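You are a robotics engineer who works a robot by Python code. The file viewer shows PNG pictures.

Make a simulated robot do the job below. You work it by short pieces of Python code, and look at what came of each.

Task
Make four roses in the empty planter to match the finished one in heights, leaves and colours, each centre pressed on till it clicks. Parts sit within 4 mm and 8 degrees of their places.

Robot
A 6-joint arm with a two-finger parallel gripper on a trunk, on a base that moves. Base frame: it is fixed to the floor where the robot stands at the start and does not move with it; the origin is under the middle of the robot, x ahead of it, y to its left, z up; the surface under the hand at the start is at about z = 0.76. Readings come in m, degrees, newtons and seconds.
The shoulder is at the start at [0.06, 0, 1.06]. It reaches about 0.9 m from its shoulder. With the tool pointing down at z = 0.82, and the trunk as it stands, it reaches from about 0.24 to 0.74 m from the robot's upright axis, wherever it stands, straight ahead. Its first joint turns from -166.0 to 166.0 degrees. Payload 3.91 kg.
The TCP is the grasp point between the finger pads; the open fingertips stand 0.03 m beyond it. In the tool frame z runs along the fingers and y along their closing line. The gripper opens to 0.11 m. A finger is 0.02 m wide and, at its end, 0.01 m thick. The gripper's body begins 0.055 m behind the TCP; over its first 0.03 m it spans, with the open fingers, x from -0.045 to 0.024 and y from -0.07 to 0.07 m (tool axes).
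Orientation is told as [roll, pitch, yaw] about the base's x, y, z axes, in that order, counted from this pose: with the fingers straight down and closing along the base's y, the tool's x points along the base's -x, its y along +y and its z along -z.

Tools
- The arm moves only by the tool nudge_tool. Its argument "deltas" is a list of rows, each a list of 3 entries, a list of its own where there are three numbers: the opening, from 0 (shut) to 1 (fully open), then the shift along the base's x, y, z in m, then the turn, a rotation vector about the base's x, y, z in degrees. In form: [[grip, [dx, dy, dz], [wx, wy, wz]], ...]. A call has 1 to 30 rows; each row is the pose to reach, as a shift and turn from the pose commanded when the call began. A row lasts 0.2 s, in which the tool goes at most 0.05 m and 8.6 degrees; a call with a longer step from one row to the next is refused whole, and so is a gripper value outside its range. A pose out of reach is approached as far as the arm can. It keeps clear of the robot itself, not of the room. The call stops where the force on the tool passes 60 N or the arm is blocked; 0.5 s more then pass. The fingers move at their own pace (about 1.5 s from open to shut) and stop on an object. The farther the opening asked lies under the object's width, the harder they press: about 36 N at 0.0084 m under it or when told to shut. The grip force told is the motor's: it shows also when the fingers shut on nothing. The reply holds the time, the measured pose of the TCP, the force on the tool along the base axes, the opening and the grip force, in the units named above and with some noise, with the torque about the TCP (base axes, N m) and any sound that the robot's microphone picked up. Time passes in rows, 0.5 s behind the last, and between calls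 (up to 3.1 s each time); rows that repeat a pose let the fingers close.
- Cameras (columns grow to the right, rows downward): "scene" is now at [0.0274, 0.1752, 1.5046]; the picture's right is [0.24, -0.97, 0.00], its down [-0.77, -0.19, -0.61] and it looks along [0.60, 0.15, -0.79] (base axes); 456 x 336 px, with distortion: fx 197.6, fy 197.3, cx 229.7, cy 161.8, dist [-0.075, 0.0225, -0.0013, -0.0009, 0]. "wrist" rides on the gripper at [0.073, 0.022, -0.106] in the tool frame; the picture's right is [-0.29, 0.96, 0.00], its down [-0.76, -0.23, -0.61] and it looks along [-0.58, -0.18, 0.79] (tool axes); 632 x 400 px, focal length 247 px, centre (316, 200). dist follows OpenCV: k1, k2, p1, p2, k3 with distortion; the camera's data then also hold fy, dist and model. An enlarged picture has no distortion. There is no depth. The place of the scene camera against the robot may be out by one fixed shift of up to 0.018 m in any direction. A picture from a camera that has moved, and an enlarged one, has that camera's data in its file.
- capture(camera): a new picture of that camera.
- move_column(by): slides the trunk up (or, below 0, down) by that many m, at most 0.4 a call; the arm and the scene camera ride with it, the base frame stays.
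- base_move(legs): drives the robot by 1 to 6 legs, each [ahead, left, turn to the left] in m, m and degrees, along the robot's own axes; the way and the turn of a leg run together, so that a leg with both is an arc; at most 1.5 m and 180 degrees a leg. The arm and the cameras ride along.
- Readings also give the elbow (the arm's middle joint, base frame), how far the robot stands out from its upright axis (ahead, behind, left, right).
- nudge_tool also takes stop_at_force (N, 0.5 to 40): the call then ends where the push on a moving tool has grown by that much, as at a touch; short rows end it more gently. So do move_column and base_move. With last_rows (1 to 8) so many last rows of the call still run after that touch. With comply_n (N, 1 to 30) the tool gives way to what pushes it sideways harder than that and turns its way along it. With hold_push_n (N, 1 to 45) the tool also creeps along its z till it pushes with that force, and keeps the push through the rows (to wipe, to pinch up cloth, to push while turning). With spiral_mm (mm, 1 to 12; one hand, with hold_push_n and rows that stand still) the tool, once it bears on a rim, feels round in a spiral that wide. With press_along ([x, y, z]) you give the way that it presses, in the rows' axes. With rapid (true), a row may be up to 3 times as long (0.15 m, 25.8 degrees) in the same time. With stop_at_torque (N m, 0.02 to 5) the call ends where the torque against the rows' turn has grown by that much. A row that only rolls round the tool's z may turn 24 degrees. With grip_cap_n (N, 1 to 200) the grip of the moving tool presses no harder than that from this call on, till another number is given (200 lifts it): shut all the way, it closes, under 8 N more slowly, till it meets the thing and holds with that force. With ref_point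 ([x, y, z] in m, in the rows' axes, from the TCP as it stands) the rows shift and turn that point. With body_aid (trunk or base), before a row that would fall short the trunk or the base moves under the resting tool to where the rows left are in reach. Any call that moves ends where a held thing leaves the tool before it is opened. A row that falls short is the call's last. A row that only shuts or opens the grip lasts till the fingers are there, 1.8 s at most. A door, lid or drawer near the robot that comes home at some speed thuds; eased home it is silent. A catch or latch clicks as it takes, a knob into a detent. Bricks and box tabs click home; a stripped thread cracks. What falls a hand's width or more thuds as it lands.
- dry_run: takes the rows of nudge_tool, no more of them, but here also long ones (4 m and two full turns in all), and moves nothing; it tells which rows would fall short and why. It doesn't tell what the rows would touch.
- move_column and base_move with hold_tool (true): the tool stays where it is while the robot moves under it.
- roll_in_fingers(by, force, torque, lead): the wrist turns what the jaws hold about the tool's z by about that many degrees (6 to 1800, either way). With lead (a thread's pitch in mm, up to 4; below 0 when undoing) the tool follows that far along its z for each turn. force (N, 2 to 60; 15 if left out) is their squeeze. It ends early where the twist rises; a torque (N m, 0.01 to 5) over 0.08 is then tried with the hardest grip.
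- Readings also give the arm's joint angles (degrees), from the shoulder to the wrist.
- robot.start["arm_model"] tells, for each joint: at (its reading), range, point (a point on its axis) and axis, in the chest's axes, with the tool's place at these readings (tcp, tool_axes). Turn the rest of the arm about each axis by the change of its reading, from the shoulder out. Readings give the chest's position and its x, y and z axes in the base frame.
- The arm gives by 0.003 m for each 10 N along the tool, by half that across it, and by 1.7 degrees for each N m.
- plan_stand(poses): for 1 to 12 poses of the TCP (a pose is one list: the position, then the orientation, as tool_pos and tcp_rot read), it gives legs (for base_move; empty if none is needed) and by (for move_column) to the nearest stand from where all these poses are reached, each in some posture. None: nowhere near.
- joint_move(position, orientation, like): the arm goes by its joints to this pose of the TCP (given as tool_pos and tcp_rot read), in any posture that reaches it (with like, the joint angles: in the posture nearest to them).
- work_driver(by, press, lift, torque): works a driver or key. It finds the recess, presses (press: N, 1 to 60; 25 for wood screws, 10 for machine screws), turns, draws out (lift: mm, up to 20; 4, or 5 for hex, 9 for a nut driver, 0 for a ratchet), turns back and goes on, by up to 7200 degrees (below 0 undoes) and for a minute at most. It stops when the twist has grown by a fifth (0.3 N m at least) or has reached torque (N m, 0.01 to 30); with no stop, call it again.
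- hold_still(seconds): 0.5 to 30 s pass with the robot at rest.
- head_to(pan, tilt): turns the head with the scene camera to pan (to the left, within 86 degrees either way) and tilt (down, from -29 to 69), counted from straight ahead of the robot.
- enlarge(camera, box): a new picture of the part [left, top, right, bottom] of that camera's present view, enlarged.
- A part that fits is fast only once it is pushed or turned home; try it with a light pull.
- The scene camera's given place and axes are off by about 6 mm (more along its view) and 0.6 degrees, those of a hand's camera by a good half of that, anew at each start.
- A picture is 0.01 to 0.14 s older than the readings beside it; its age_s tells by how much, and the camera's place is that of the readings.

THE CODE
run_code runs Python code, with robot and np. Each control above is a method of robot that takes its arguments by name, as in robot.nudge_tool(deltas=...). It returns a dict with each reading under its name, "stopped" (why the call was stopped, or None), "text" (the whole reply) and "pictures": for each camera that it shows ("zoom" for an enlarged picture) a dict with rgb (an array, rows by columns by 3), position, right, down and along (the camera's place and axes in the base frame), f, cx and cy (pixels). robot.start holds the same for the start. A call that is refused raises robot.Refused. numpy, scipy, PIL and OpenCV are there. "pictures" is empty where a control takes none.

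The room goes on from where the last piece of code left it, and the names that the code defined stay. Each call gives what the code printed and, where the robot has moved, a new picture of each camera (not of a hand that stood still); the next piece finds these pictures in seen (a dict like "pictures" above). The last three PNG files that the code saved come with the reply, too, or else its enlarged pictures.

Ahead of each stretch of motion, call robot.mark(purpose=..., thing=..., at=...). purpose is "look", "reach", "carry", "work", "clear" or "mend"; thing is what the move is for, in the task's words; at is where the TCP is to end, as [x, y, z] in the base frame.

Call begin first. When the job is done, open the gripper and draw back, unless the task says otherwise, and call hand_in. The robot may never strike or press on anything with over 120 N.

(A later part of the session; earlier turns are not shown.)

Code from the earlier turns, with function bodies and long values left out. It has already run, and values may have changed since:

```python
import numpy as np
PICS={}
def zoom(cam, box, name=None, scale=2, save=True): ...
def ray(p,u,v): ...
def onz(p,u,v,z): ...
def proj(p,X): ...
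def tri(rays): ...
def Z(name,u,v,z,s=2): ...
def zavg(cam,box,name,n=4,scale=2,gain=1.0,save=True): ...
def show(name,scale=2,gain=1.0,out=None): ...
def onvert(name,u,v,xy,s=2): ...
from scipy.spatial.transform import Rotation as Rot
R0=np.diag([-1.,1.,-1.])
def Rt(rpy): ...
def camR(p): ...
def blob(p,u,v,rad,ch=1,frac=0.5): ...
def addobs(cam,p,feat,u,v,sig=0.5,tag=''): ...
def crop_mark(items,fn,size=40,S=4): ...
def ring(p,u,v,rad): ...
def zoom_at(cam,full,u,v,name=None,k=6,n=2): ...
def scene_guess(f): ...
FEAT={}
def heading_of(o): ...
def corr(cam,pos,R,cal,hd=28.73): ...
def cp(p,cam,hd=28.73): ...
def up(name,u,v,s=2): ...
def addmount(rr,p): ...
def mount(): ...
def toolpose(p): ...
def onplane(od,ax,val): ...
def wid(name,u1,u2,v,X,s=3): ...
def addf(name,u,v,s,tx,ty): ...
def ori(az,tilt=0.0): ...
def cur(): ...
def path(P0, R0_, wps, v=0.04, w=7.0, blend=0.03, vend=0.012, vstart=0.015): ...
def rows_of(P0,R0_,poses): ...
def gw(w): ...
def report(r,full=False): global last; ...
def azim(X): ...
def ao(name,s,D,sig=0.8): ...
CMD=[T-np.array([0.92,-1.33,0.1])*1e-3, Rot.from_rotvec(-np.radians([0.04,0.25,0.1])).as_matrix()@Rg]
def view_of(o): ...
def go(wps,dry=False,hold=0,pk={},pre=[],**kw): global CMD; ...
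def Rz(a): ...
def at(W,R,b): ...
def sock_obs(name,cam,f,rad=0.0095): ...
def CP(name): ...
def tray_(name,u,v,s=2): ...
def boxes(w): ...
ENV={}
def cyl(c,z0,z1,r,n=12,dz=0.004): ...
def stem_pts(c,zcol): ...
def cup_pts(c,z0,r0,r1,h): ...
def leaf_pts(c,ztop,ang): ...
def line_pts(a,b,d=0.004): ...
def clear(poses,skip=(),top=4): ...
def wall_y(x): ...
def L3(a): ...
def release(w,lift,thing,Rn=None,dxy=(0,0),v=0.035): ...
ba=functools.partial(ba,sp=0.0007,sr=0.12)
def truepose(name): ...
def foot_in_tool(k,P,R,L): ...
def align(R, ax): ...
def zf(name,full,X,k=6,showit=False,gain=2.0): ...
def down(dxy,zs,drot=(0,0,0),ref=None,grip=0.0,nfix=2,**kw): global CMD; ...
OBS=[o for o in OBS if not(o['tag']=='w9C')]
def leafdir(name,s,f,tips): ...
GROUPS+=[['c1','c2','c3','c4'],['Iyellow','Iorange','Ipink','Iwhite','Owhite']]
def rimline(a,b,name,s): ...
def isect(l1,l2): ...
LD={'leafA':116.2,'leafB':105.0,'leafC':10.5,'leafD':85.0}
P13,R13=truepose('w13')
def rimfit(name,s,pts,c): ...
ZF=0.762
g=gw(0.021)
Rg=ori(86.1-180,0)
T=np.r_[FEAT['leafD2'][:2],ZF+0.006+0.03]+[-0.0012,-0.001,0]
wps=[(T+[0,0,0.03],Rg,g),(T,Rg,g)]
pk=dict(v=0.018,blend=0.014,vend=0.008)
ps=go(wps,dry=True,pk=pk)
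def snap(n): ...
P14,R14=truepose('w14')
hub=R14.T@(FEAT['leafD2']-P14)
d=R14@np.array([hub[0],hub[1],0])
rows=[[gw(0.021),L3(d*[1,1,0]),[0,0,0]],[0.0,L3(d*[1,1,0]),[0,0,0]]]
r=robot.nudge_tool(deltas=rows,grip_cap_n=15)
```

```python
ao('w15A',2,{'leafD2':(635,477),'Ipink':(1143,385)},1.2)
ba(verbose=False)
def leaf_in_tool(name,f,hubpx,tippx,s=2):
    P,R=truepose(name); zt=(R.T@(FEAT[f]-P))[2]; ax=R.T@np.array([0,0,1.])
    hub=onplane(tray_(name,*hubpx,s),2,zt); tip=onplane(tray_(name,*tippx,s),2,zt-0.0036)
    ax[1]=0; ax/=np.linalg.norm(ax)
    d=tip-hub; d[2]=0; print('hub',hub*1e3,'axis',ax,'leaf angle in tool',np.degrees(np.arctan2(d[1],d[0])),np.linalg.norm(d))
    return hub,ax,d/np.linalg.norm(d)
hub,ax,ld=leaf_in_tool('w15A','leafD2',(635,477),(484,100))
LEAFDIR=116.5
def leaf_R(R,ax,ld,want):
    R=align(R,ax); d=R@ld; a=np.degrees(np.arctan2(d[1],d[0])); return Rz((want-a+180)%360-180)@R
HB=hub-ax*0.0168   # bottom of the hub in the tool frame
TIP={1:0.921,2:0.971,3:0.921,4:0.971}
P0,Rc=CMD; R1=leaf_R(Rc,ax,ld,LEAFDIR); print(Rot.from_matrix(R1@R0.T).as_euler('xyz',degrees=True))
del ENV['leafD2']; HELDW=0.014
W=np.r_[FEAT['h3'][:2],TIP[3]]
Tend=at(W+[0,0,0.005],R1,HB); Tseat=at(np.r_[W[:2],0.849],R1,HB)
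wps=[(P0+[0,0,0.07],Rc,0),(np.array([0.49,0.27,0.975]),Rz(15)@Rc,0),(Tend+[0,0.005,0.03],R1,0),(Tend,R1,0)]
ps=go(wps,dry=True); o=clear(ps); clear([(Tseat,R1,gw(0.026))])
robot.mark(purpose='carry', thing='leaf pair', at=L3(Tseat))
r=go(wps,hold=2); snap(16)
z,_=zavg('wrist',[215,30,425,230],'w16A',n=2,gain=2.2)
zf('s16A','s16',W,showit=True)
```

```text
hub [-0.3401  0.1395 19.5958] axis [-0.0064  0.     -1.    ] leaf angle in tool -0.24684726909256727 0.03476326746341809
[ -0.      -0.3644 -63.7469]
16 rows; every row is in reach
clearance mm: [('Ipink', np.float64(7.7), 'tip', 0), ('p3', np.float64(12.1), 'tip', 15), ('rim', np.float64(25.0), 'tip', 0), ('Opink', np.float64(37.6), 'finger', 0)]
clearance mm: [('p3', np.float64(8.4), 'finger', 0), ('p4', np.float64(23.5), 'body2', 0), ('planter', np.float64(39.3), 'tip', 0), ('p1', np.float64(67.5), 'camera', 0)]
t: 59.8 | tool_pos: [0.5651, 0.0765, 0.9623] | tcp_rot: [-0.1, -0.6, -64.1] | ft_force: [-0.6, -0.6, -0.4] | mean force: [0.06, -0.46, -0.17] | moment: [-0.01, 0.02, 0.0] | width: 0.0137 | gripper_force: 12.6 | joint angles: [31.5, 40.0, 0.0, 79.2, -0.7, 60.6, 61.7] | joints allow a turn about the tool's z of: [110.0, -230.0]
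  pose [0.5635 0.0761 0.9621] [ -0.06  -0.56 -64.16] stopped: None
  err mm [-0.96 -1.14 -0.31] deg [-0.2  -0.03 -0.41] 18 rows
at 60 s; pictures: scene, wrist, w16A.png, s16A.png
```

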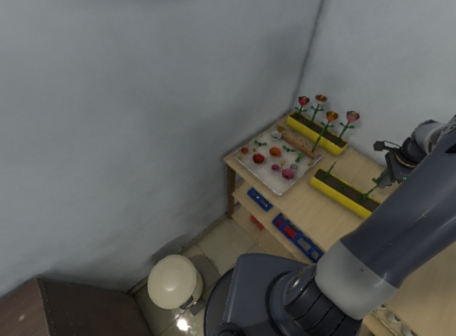

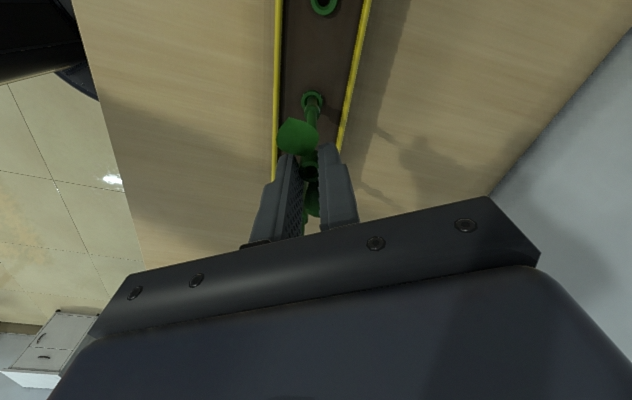

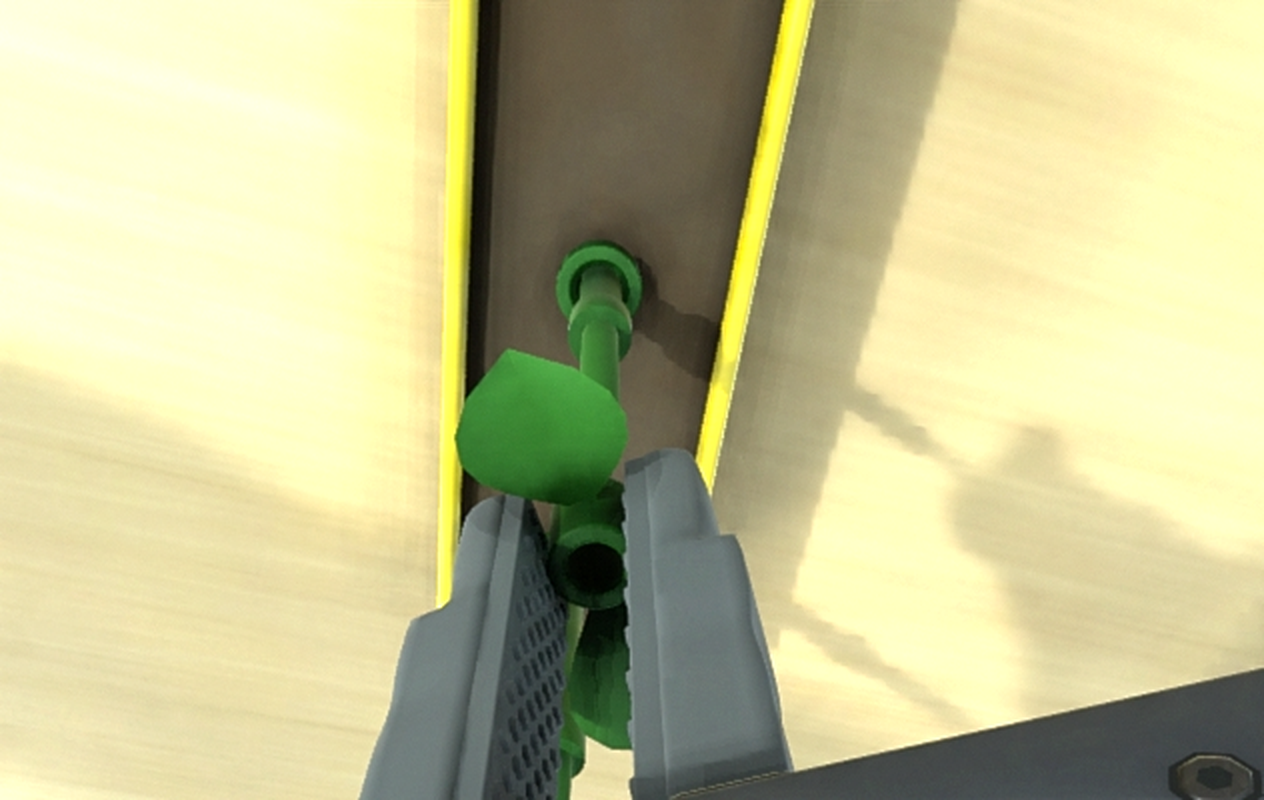

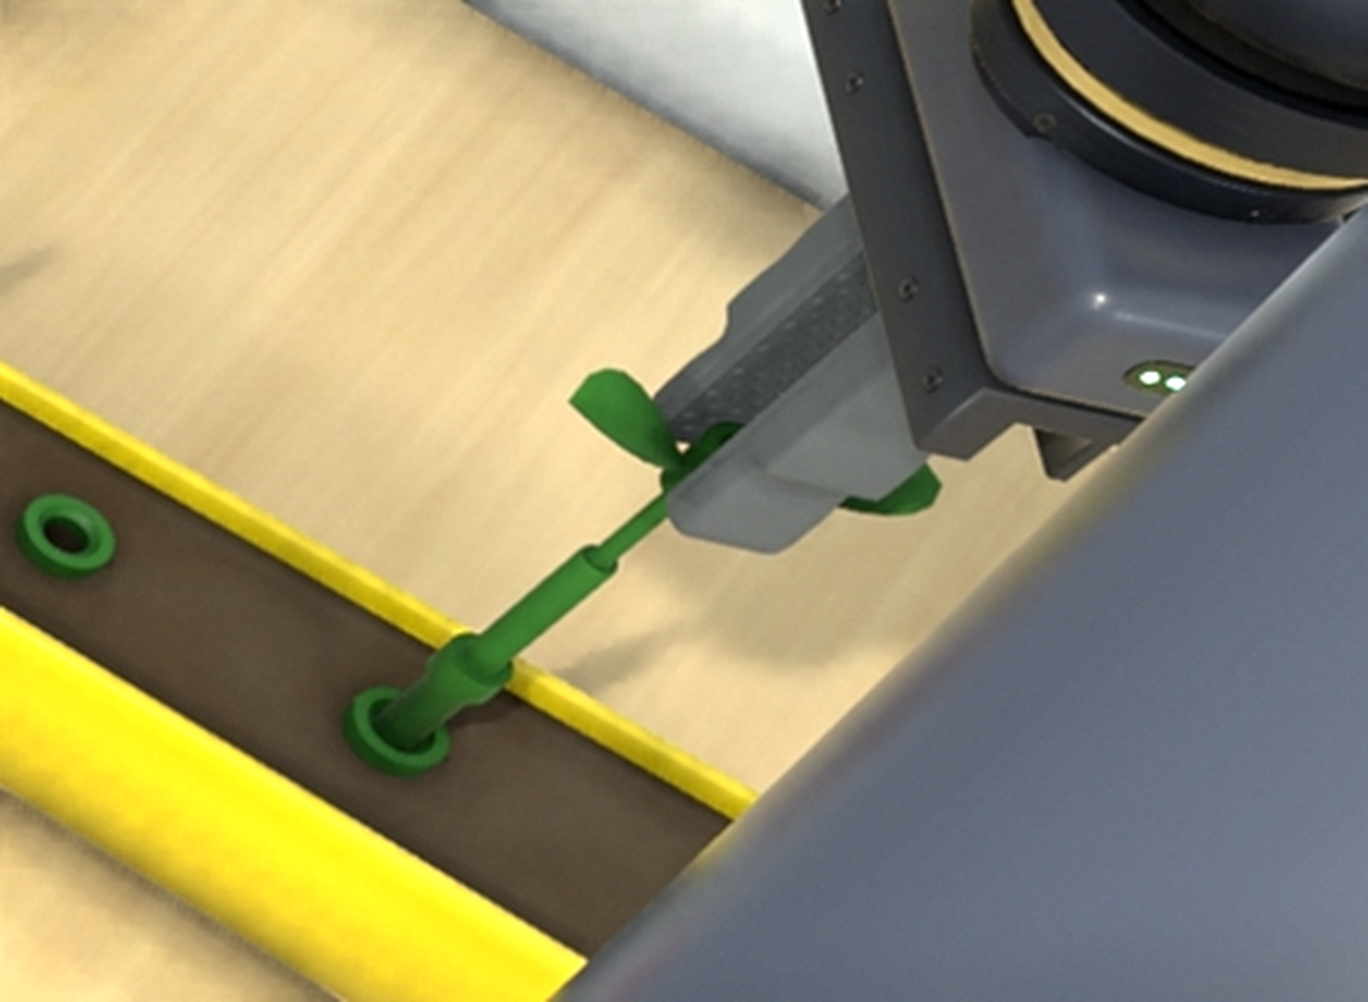

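```python
zf('w16B','w16',FEAT['h3']+[0,0,0.02],showit=True,gain=2.4)
ao('s16A',3,{'p3sh':(599,561),'p3col':(487,658),'h2':(68,531)},0.7)
ao('w11D',2,{'p3sh':(170,541),'p3col':(337,272),'p3tip':(56,722)},1.2)
ao('w16A',2,{'h3':(599,286),'p3col':(600,333)},0.6)
OBS=[o for o in OBS if o['feat']!='p3tip']
ba(only=['h3','p3sh','p3col'])
P16,R16=truepose('w16'); print('true-cmd',(P16-CMD[0])*1e3)
print('hub top px',proj(CP('w16A'),P16+R16@hub)*2+.5,'scene',proj(CP('s16A'),P16+R16@hub)*3+1, 'leaf tip scene',proj(CP('s16A'),P16+R16@(hub+ld*0.0348+ax*0.0036))*3+1)
print('hub bottom - shoulder',(P16+R16@HB-FEAT['p3sh'])*1e3)
```

```text
rms 0.47 finger rms 0.96 [0.0291 0.0099]
wrist t [2.03 1.39 0.47] +- [0.26 0.65 0.72]  r [-0.328  0.292  0.287] +- [0.112 0.086 0.07 ]
 view w16 [ 0.8  -0.54  0.22] [-0.066 -0.089  0.026]
 view w2 [-0.7  -0.07 -0.54] [-0.035  0.056 -0.01 ]
 view w3 [-0.44 -1.2  -0.39] [-0.047  0.017 -0.035]
 view w5 [0.43 0.03 0.13] [ 0.001 -0.061  0.01 ]
 view w6 [-0.47  0.32 -0.23] [ 0.041  0.059 -0.   ]
 view w7 [0.38 0.15 0.41] [ 0.021 -0.041 -0.015]
 view w8 [ 0.3   0.53 -0.03] [ 0.076 -0.028  0.002]
 view w9 [ 0.62 -0.38  0.24] [-0.023 -0.058 -0.034]
h3 [0.5646 0.0771 0.8168] [0.45 0.34 1.01]
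p3col [0.565  0.077  0.8501] [0.51 0.5  1.15]
p3sh [0.5646 0.0774 0.8961] [0.7  0.74 1.14]
true-cmd [ 0.0362 -1.8054  0.0131]
hub top px [[595.9563 565.5997]] scene [[747.6415 451.1986]] leaf tip scene [[573.189  401.3815]]
hub bottom - shoulder [ 0.3295 -2.4968 29.9402]
at 60 s; pictures: w16B.png
```

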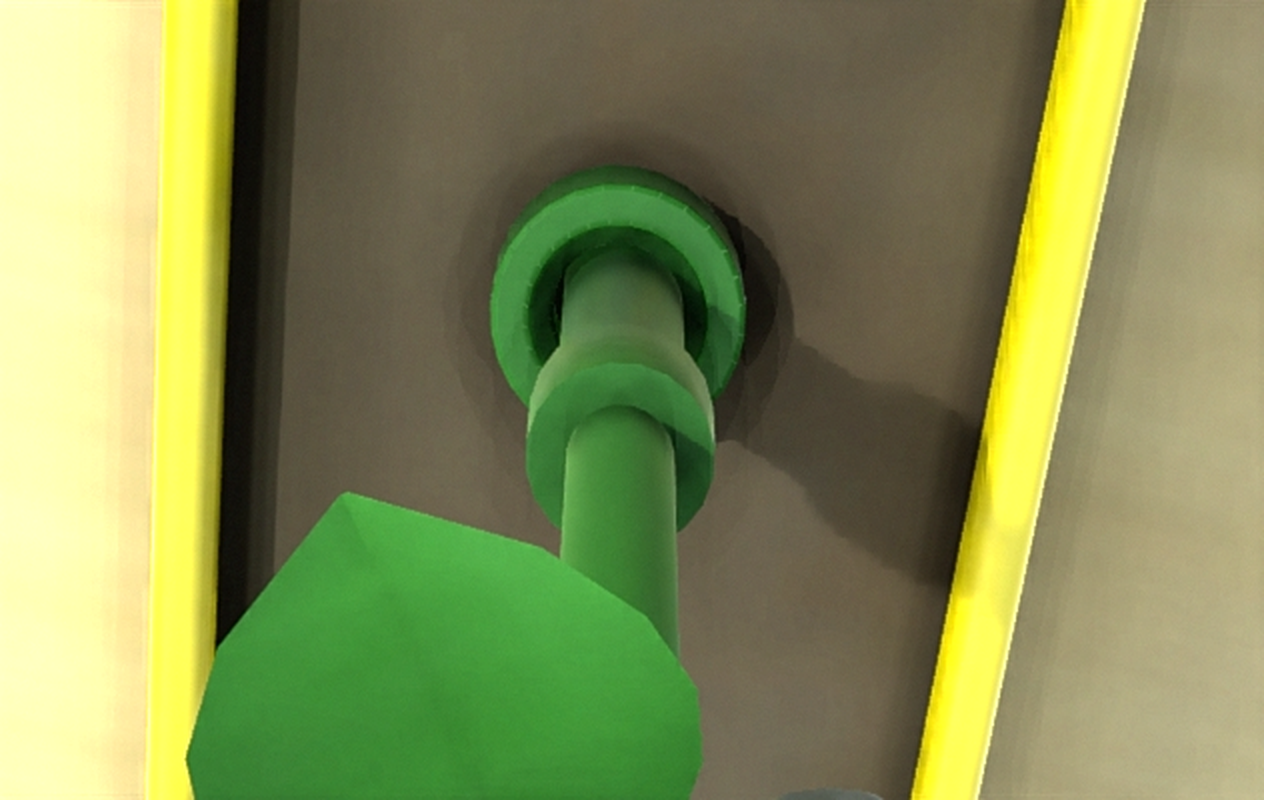

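```python
tot=0.0299+0.046
steps=[0.5,1.5,4,5,5,5,4,2.5,2,2,2,3,5,5,5,5,5,5,4,2.5,2,1.5,1]
print(sum(steps))
zs=-np.cumsum(steps)*1e-3
r=down([-0.0003,0.0021],zs,stop_at_force=3)
P,R=cur(); print('hub bottom',P+R@HB); snap(17)
z=zoom_at('wrist',PICS['w17'],310,165,'w17A',k=3); show('w17A',2,2.4)
zf('s17A','s17',P+R@HB,showit=True)
```

```text
77.5
t: 65.8 | tool_pos: [0.5658, 0.0782, 0.8856] | tcp_rot: [-0.2, -0.6, -64.1] | ft_force: [-0.7, -0.6, 0.1] | moment: [-0.02, 0.01, -0.03] | width: 0.0137 | gripper_force: 12.0 | joint angles: [31.1, 47.7, 0.0, 81.5, -0.8, 50.7, 62.3] | joints allow a turn about the tool's z of: [110.0, -230.0] | stopped in row 23: the force on the tool changed by as much as was asked; the commanded pose now lies on the row's line, as far along as the tool got
  pose [0.5643 0.0787 0.8859] [ -0.22  -0.59 -64.19] stopped: stopped in row 23: the force on the tool changed by as much as was asked; the commanded pose now lies on the row's line, as far along as the tool got
  err mm [ 0.11 -0.65  0.98] deg [-0.3   0.1  -0.45] 23 rows
hub bottom [0.5646 0.0781 0.8495]
at 66 s; pictures: scene, wrist, w17A.png, s17A.png
```

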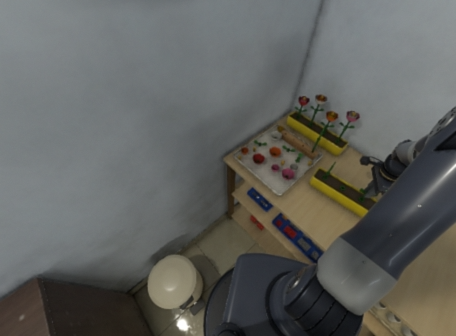

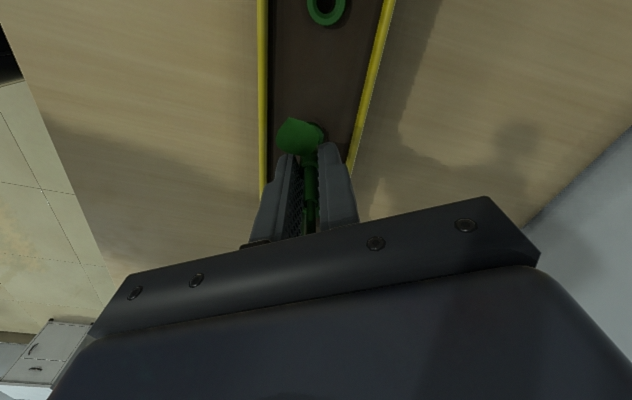

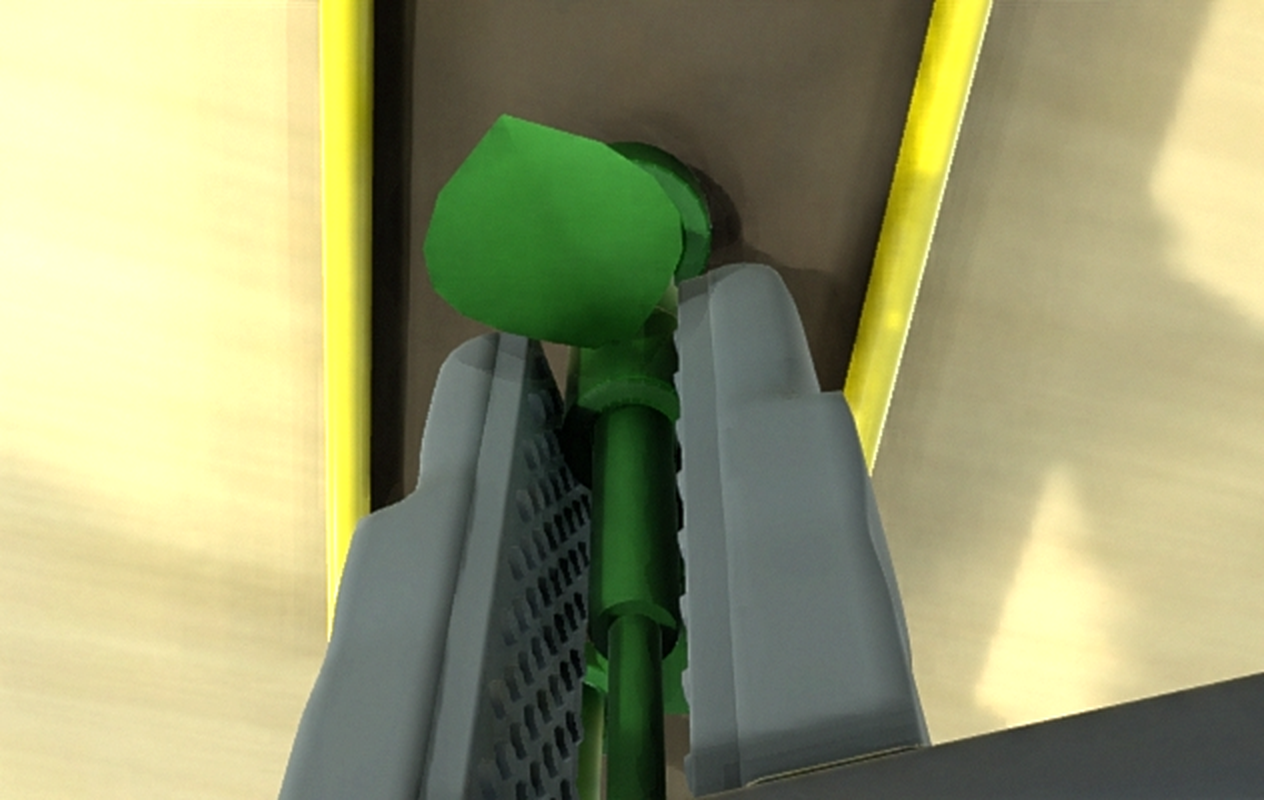

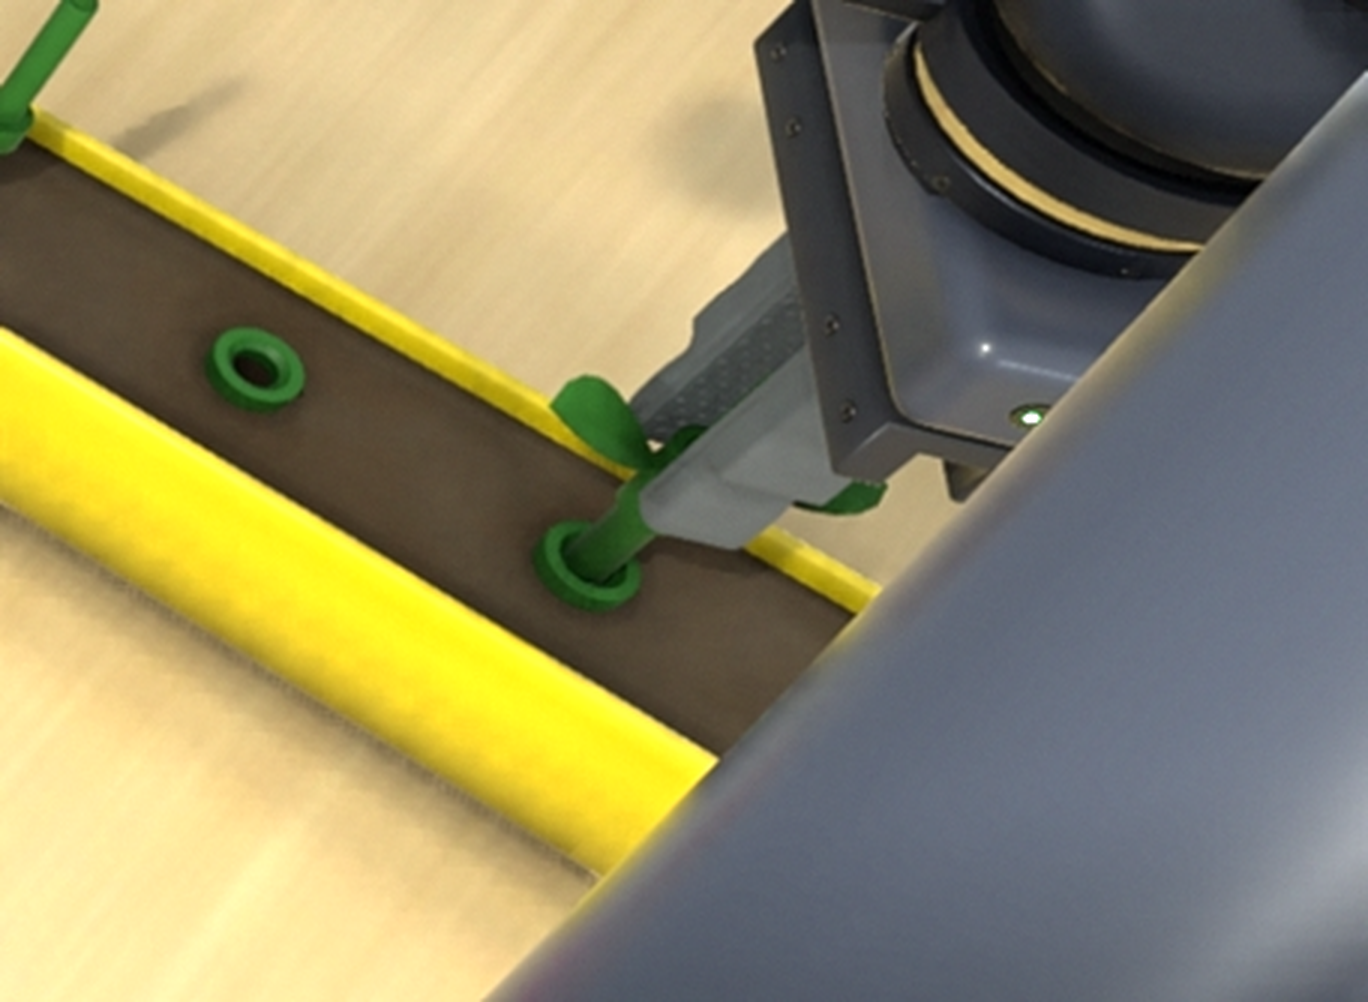

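```python
ENV['l3']=leaf_pts(FEAT['h3'],0.8665,116.5)
r=release(0.026,0.083,'leaf pair')
g=gw(0.026)
Rg=ori(LD['leafB']-180,0); T=np.r_[FEAT['leafB'][:2],ZF+0.005+0.03]
robot.mark(purpose='reach', thing='leaf pair', at=L3(T))
wps=[(np.array([0.545,0.30,0.975]),ori(-70,0),g),(T+[-0.005,-0.005,0.085],Rg,g),(T+[0,0,0.03],Rg,g)]
ps=go(wps,dry=True); o=clear(ps); clear([(T,Rg,g)])
if min(v[0] for k,v in o.items())>0.006:
    r=go(wps,hold=1); snap(18)
    z,_=zavg('wrist',[200,60,440,220],'w18A',n=2,gain=2.2)
```

```text
t: 67.6 | tool_pos: [0.5651, 0.0797, 0.969] | tcp_rot: [-0.4, -0.6, -64.2] | ft_force: [-0.1, -0.3, 0.5] | moment: [0.04, 0.0, 0.02] | width: 0.0258 | gripper_force: 0.1 | joint angles: [31.0, 39.5, 0.0, 78.7, -0.7, 61.7, 62.2] | joints allow a turn about the tool's z of: [110.0, -230.0]
  pose [0.5641 0.0799 0.9682] [ -0.3   -0.6  -64.29] stopped: None
  err mm [-0.11  0.63 -0.71] deg [-0.35  0.17 -0.55] 6 rows
15 rows; every row is in reach
clearance mm: [('leafB', np.float64(19.6), 'tip', 14), ('p3', np.float64(19.7), 'tip', 0), ('rack', np.float64(20.0), 'tip', 14), ('p1', np.float64(22.1), 'tip', 4)]
clearance mm: [('leafB', np.float64(4.6), 'tip', 0), ('rack', np.float64(14.6), 'finger', 0), ('Oorange', np.float64(22.7), 'finger', 0), ('leafC', np.float64(44.3), 'tip', 0)]
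t: 71.3 | tool_pos: [0.6225, 0.4523, 0.8288] | tcp_rot: [-0.4, -0.3, -75.1] | ft_force: [0.4, 0.4, 0.3] | moment: [-0.01, 0.02, -0.01] | width: 0.0258 | gripper_force: 0.0 | joint angles: [-3.9, 76.0, 0.0, 34.0, -0.1, 70.4, 107.8] | joints allow a turn about the tool's z of: [60.0, -280.0]
  pose [0.6218 0.4526 0.8272] [ -0.33  -0.3  -75.24] stopped: None
  err mm [-1.14  1.17  0.15] deg [-0.38  0.25 -0.24] 16 rows
at 71 s; pictures: scene, wrist, w18A.png
```

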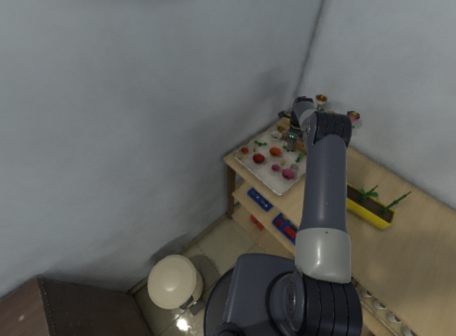

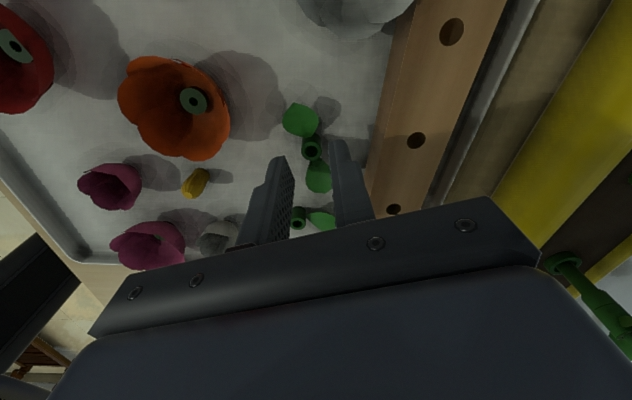

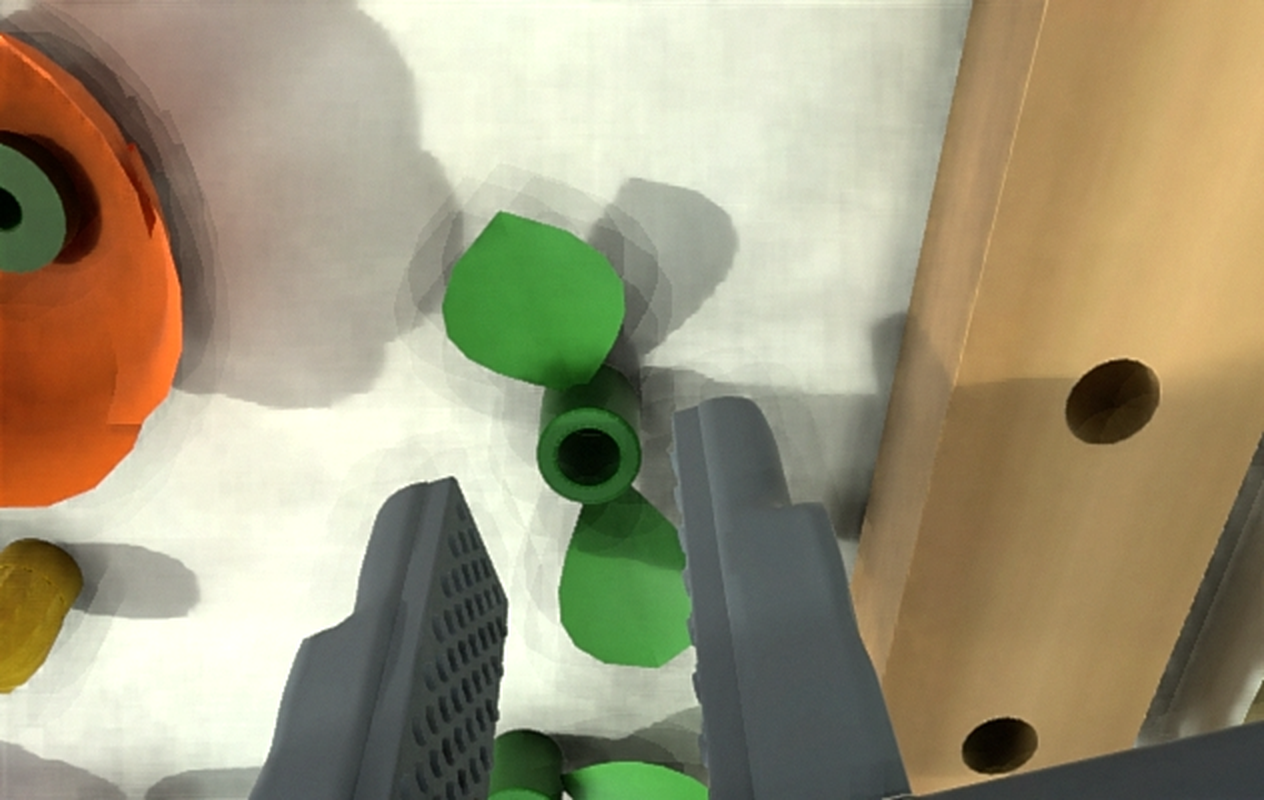

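```python
ao('w18A',2,{'leafB':(589,455),'s2hole':(1113,401),'s3hole':(999,745)},0.8)
zf('w18B','w18',FEAT['Oorange']); u,v=proj(CP('w18B'),FEAT['Oorange'])[0]; b=blob(PICS['w18B'],u,v,24); print(u,v,b); addobs('wrist',PICS['w18B'],'Oorange',b[0],b[1],sig=1.0,tag='w18B')
ba(only=['leafB','Oorange'])
def grab(view,W,zg,g,cap,axis_pt=None,pk=dict(v=0.018,vend=0.008)):
    # W: world point that is to lie on the tool's axis at tool z = zg
    global CMD
    Pt,Rt_=truepose(view); d=W-Rt_@np.array([0,0,zg])-Pt; print('shift',d*1e3)
    P0,Rc=CMD; poses=path(P0,Rc,[(P0+d*[1,1,0.25],Rc,g),(P0+d,Rc,g)],blend=0.012,**pk); poses+=[poses[-1],(P0+d,Rc,0.0)]
    clear([(p-P0+Pt,R,gg) for p,R,gg in poses[:-1]])
    r=robot.nudge_tool(deltas=rows_of(P0,Rc,poses),grip_cap_n=cap); CMD=[P0+d,Rc]; report(r); return r
r=grab('w18',FEAT['leafB'],0.018,gw(0.024),15)
snap(19); z=zoom_at('wrist',PICS['w19'],330,150,'w19A',k=2.6); show('w19A',2,2.4)
```

```text
315.4783240250139 195.89843041511654 (np.float64(305.2911939550208), np.float64(206.73295015040824), np.float64(26.351715524379543))
rms 0.47 finger rms 1.0 [0.0289 0.0099]
wrist t [2.18 1.71 0.19] +- [0.26 0.64 0.7 ]  r [-0.299  0.285  0.29 ] +- [0.108 0.083 0.069]
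 view w18 [0.78 0.52 0.77] [ 0.01  -0.098 -0.048]
 view w2 [-0.76 -0.13 -0.63] [-0.038  0.067 -0.003]
 view w3 [-0.55 -1.27 -0.48] [-0.046  0.029 -0.033]
 view w5 [0.41 0.02 0.13] [-0.    -0.058  0.01 ]
 view w6 [-0.48  0.31 -0.28] [0.037 0.063 0.006]
 view w7 [0.26 0.11 0.3 ] [ 0.023 -0.024 -0.022]
 view w8 [ 0.31  0.5  -0.09] [ 0.067 -0.027  0.012]
 view w9 [ 0.59 -0.42  0.21] [-0.027 -0.054 -0.035]
Oorange [0.5505 0.485  0.7736] [0.44 0.39 0.99]
leafB [0.6227 0.4513 0.7798] [0.41 0.37 0.99]
shift [  0.0688  -1.6694 -30.0928]
clearance mm: [('leafB', np.float64(3.4), 'tip', 1), ('rack', np.float64(15.7), 'finger', 2), ('Oorange', np.float64(23.2), 'finger', 2), ('leafC', np.float64(44.4), 'tip', 1)]
t: 73.4 | tool_pos: [0.6229, 0.4493, 0.7971] | tcp_rot: [-0.1, -0.4, -75.1] | ft_force: [0.2, -0.7, 1.0] | mean force: [0.01, -0.1, 0.15] | moment: [-0.01, -0.01, -0.02] | width: 0.0136 | gripper_force: 13.2 | joint angles: [-3.7, 78.5, 0.0, 34.2, -0.2, 67.3, 107.7] | joints allow a turn about the tool's z of: [60.0, -280.0]
  pose [0.6211 0.4482 0.7976] [ -0.08  -0.26 -75.17] stopped: None
at 73 s; pictures: scene, wrist, w19A.png
```

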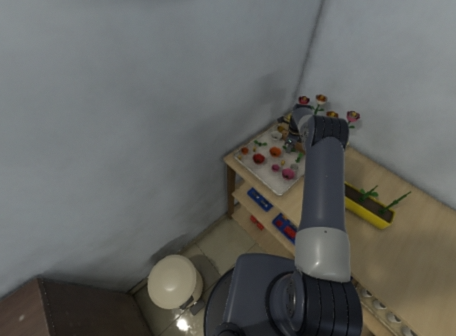

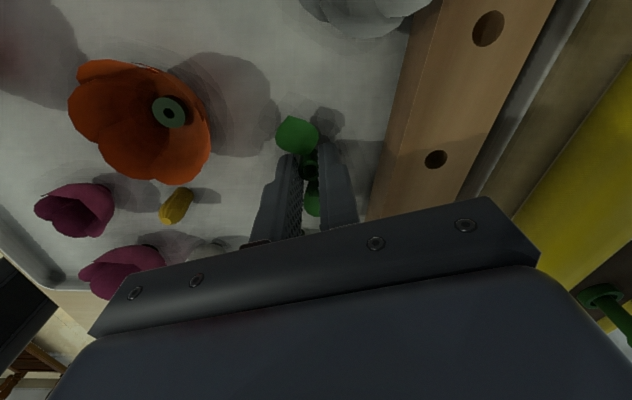

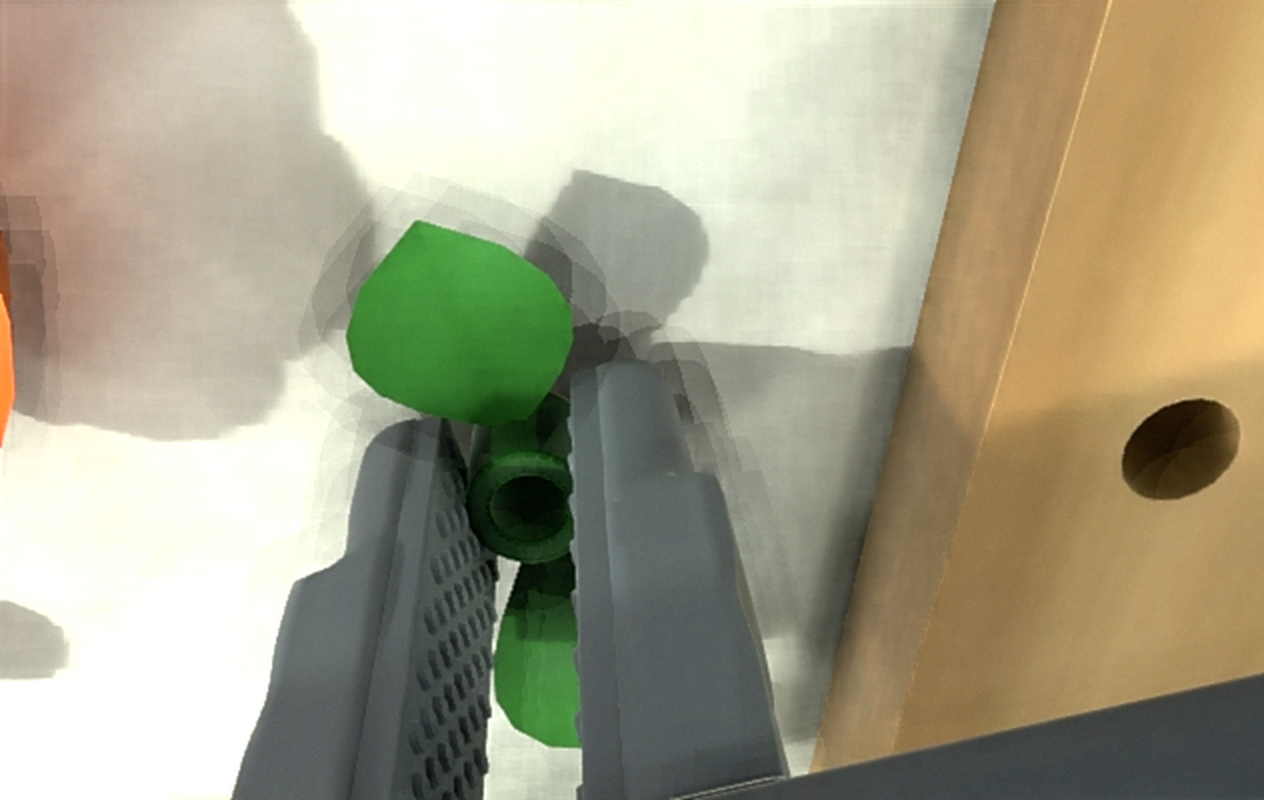

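```python
def hole_obs(view,f,rad=0.0025,name=None):
    name=name or view+'H'+f; name=view+'_'+f
    zf(name,view,FEAT[f]); p=CP(name); u,v=proj(p,FEAT[f])[0]; sc=p['f']/np.dot(FEAT[f]-p['position'],p['along'])
    b=blob(PICS[name],u,v,rad*sc); print(' ',f,'pred',round(u,1),round(v,1),'got',np.round(b,1))
    addobs('wrist',PICS[name],f,b[0],b[1],sig=1.0,tag=name)
ao('w19A',2,{'s2hole':(1181,449)},0.8); hole_obs('w19','Oorange')
ba(verbose=False)
hub,ax,ld=leaf_in_tool('w19A','leafB',(529,507),(417,220))
HB=hub-ax*0.0168
P0,Rc=CMD; P19,R19=truepose('w19'); dRc=R19@Rc.T; print('rot err',np.degrees(Rot.from_matrix(dRc).as_rotvec()))
R1=leaf_R(Rc,ax,ld,LEAFDIR+0.3)
del ENV['leafB']
ZS=FEAT['h1'][2]; TIP={1:ZS+0.1055,2:ZS+0.1555,3:ZS+0.1055,4:ZS+0.1555}
W=np.r_[FEAT['h1'][:2],TIP[1]]
Tend=at(W+[0,0,0.005],R1,HB); Tseat=at(np.r_[W[:2],ZS+0.0335],R1,HB)
wps=[(P0+[0,0,0.07],Rc,0),(np.array([0.565,0.36,0.97]),Rz(6)@Rc,0),(Tend+[0,0.005,0.03],R1,0),(Tend,R1,0)]
ps=go(wps,dry=True); o=clear(ps); clear([(Tseat,R1,gw(0.026))])
robot.mark(purpose='carry', thing='leaf pair', at=L3(Tseat))
r=go(wps,hold=2); snap(20)
zf('w20B','w20',FEAT['h1']+[0,0,0.02],showit=True,gain=2.4)
zf('s20A','s20',W-[0,0,0.02],showit=True)
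```

```text
Oorange pred 311.4 198.7 got [301.9 221.9  31.4]
hub [ 1.0739  0.1074 17.7329] axis [-0.004  0.    -1.   ] leaf angle in tool 0.2876127617369253 0.03482948943135746
rot err [-0.2153 -0.0893 -0.205 ]
12 rows; every row is in reach
clearance mm: [('p1', np.float64(11.9), 'tip', 11), ('rack', np.float64(24.5), 'finger', 0), ('Oorange', np.float64(28.7), 'finger', 0), ('s4', np.float64(38.3), 'body', 3)]
clearance mm: [('p1', np.float64(7.5), 'tip', 0), ('planter', np.float64(39.4), 'tip', 0), ('l3', np.float64(94.9), 'body', 0), ('s4', np.float64(97.9), 'body2', 0)]
t: 76.3 | tool_pos: [0.5608, 0.2348, 0.9628] | tcp_rot: [-0.5, -0.3, -63.0] | ft_force: [-0.1, -0.9, 0.3] | mean force: [-0.07, 0.05, -0.43] | moment: [0.01, 0.02, 0.0] | width: 0.0135 | gripper_force: 12.5 | joint angles: [13.3, 41.9, 0.0, 75.6, -0.4, 62.9, 78.6] | joints allow a turn about the tool's z of: [90.0, -250.0]
  pose [0.5595 0.2341 0.9637] [ -0.47  -0.3  -62.99] stopped: None
  err mm [-1.11 -2.44  1.24] deg [-0.28  0.39 -0.08] 14 rows
at 76 s; pictures: scene, wrist, w20B.png, s20A.png
```

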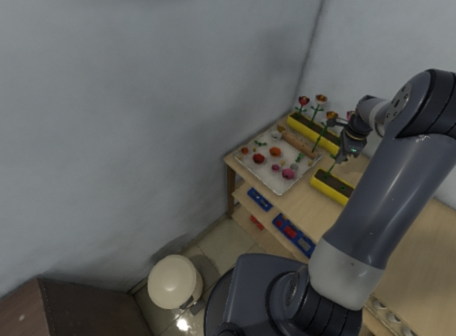

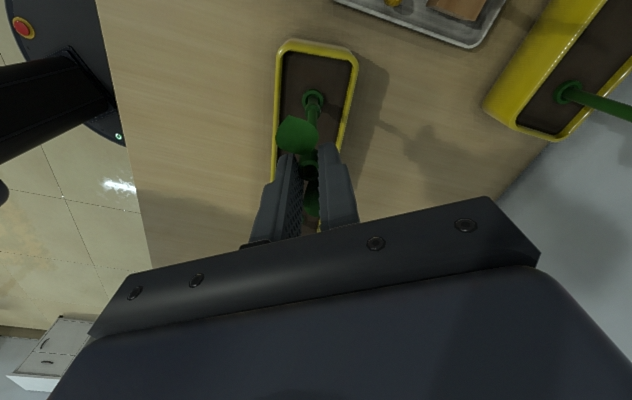

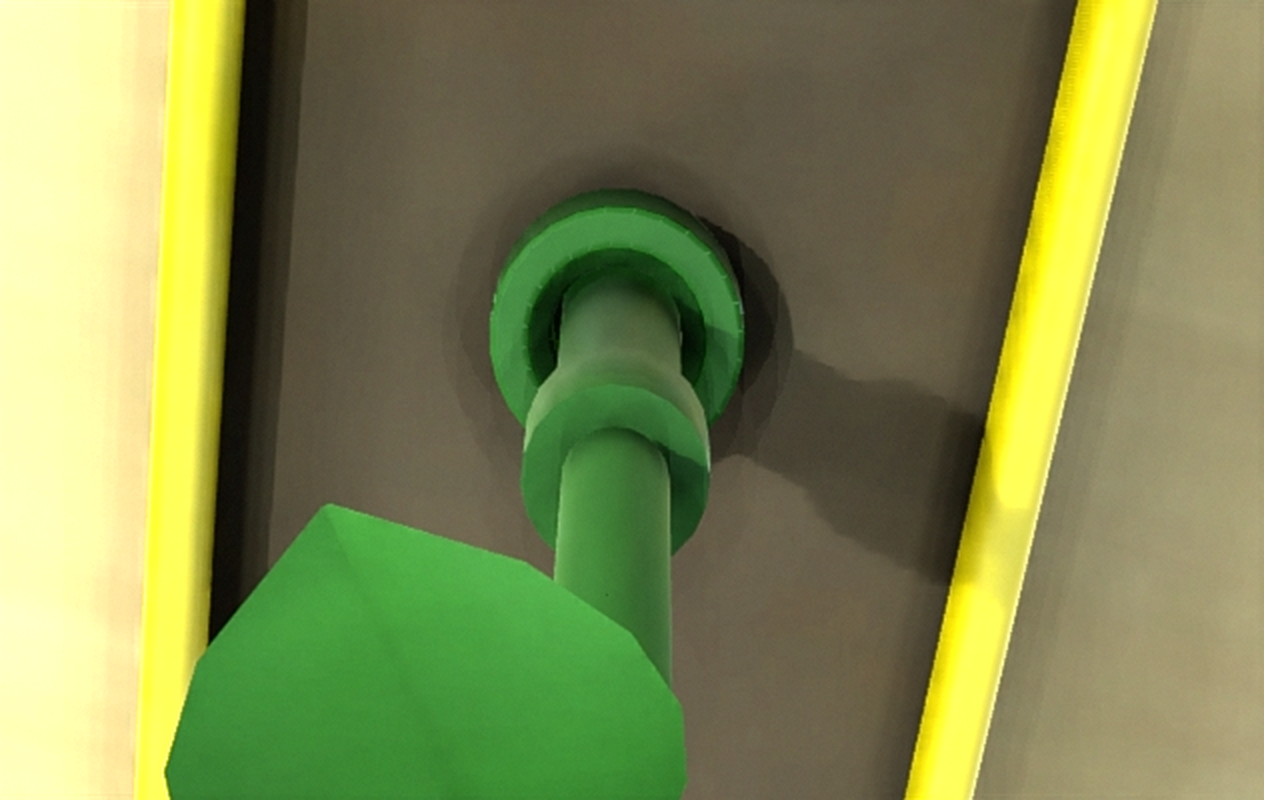

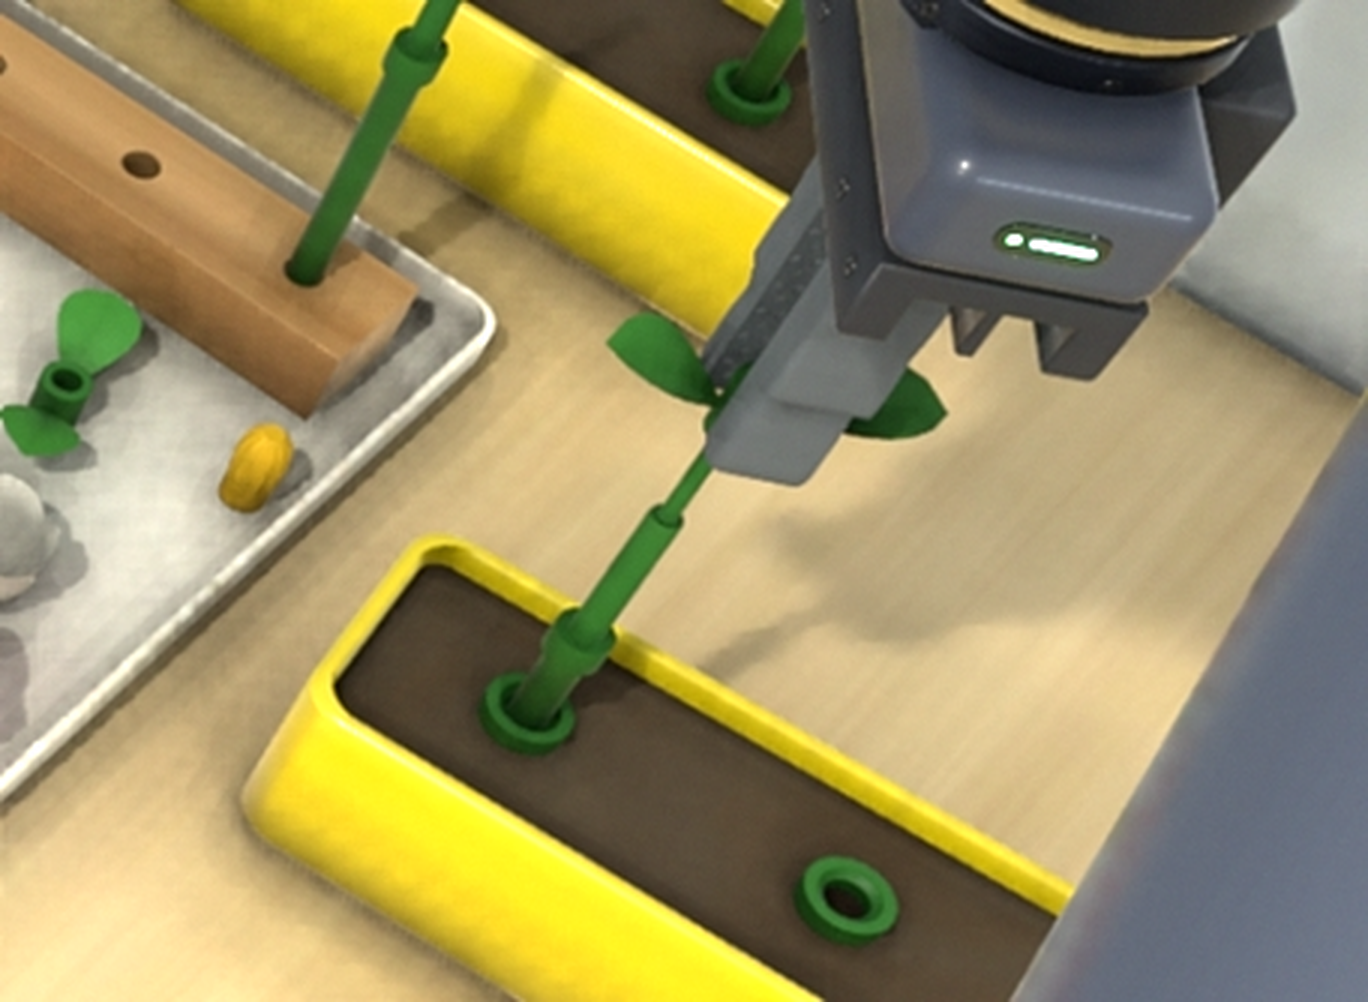

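```python
ao('w20B',2,{'h1':(617,329),'p1col':(615,479)},1.0)
ao('s20A',3,{'p1col':(588,633),'p1sh':(665,518),'h2':(848,895),'s3hole':(141,164),'leafC':(68,379)},0.7)
ao('w16B',2,{'h3':(618,306),'p3col':(620,457)},1.0)
GROUPS+=[['p1col','p3col'],['p1sh','p3sh']]
ba(only=['h1','p1col','p1sh','p3sh','p3col'])
Pt,Rt_=truepose('w20'); print('true-cmd',(Pt-CMD[0])*1e3)
for sgn in (1,-1): print('leaf tip scene',proj(CP('s20A'),Pt+Rt_@(hub+sgn*ld*0.0348+ax*0.0036))*3+1)
axis=np.r_[(FEAT['h1'][:2]+FEAT['p1col'][:2]+FEAT['p1sh'][:2])/3,ZS+0.0795]
off=Pt+Rt_@HB-axis; print('hub bottom - shoulder',off*1e3)
d=Rt_@ld; print('leaf dir',np.degrees(np.arctan2(d[1],d[0])))
```

```text
rms 0.49 finger rms 1.04 [0.0286 0.0099]
wrist t [ 2.38  1.86 -0.25] +- [0.25 0.64 0.71]  r [-0.294  0.262  0.282] +- [0.105 0.082 0.068]
 view w2 [-0.82 -0.23 -0.7 ] [-0.048  0.083 -0.   ]
 view w20 [ 0.68  0.29 -0.05] [ 0.041 -0.087  0.026]
 view w3 [-0.64 -1.42 -0.52] [-0.054  0.043 -0.032]
 view w5 [ 0.37 -0.02  0.12] [-0.005 -0.053  0.007]
 view w6 [-0.55  0.27 -0.23] [0.031 0.067 0.007]
 view w7 [ 0.17 -0.05  0.27] [ 0.011 -0.014 -0.027]
 view w8 [ 0.29  0.46 -0.1 ] [ 0.051 -0.024  0.031]
 view w9 [ 0.56 -0.47  0.18] [-0.031 -0.051 -0.036]
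h1 [0.56   0.2374 0.8177] [0.35 0.3  0.99]
p1col [0.5603 0.2363 0.8508] [0.38 0.37 1.07]
p1sh [0.5595 0.2371 0.8968] [1.05 0.6  1.14]
p3col [0.5647 0.0767 0.8508] [0.42 0.4  1.06]
p3sh [0.5643 0.0774 0.8968] [0.67 0.71 1.12]
  res w16A p3col [0.4 2.8]
true-cmd [-0.2352 -2.0698  1.1501]
leaf tip scene [[607.0474 341.0189]]
leaf tip scene [[949.1711 410.6402]]
hub bottom - shoulder [-0.155  -1.6765 32.1488]
leaf dir 116.74792456343266
at 76 s; pictures: none, as the robot has not moved
```

```python
def slide_leaf(off):
    h=off[2]*1e3
    a=np.array([0.5,1.5,4,5,5,5,4,2.5,2,2]); a=a*(h+1.5)/a.sum()
    steps=list(a)+[2,3,5,5,5,5,5,5,4,2.5,2,1.5,1]
    return down(-off[:2],-np.cumsum(steps)*1e-3,stop_at_force=3)
r=slide_leaf(off)
P,R=cur(); print('hub bottom',P+R@HB); snap(21)
z=zoom_at('wrist',PICS['w21'],310,165,'w21A',k=3); show('w21A',2,2.4)
```

```text
t: 79.2 | tool_pos: [0.5614, 0.2383, 0.9313] | tcp_rot: [-0.5, -0.3, -63.0] | ft_force: [-0.4, -0.3, -0.1] | moment: [-0.03, -0.02, 0.0] | width: 0.0135 | gripper_force: 13.0 | joint angles: [13.0, 45.0, 0.0, 76.6, -0.4, 58.8, 79.0] | joints allow a turn about the tool's z of: [90.0, -250.0] | stopped in row 12: the force on the tool changed by as much as was asked; the commanded pose now lies on the row's line, as far along as the tool got
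  pose [0.5617 0.2379 0.9297] [ -0.43  -0.29 -63.03] stopped: stopped in row 12: the force on the tool changed by as much as was asked; the commanded pose now lies on the row's line, as far along as the tool got
  err mm [ 0.93 -0.27 46.82] deg [-0.25  0.36 -0.12] 23 rows
hub bottom [0.5611 0.2387 0.8951]
at 79 s; pictures: scene, wrist, w21A.png
```

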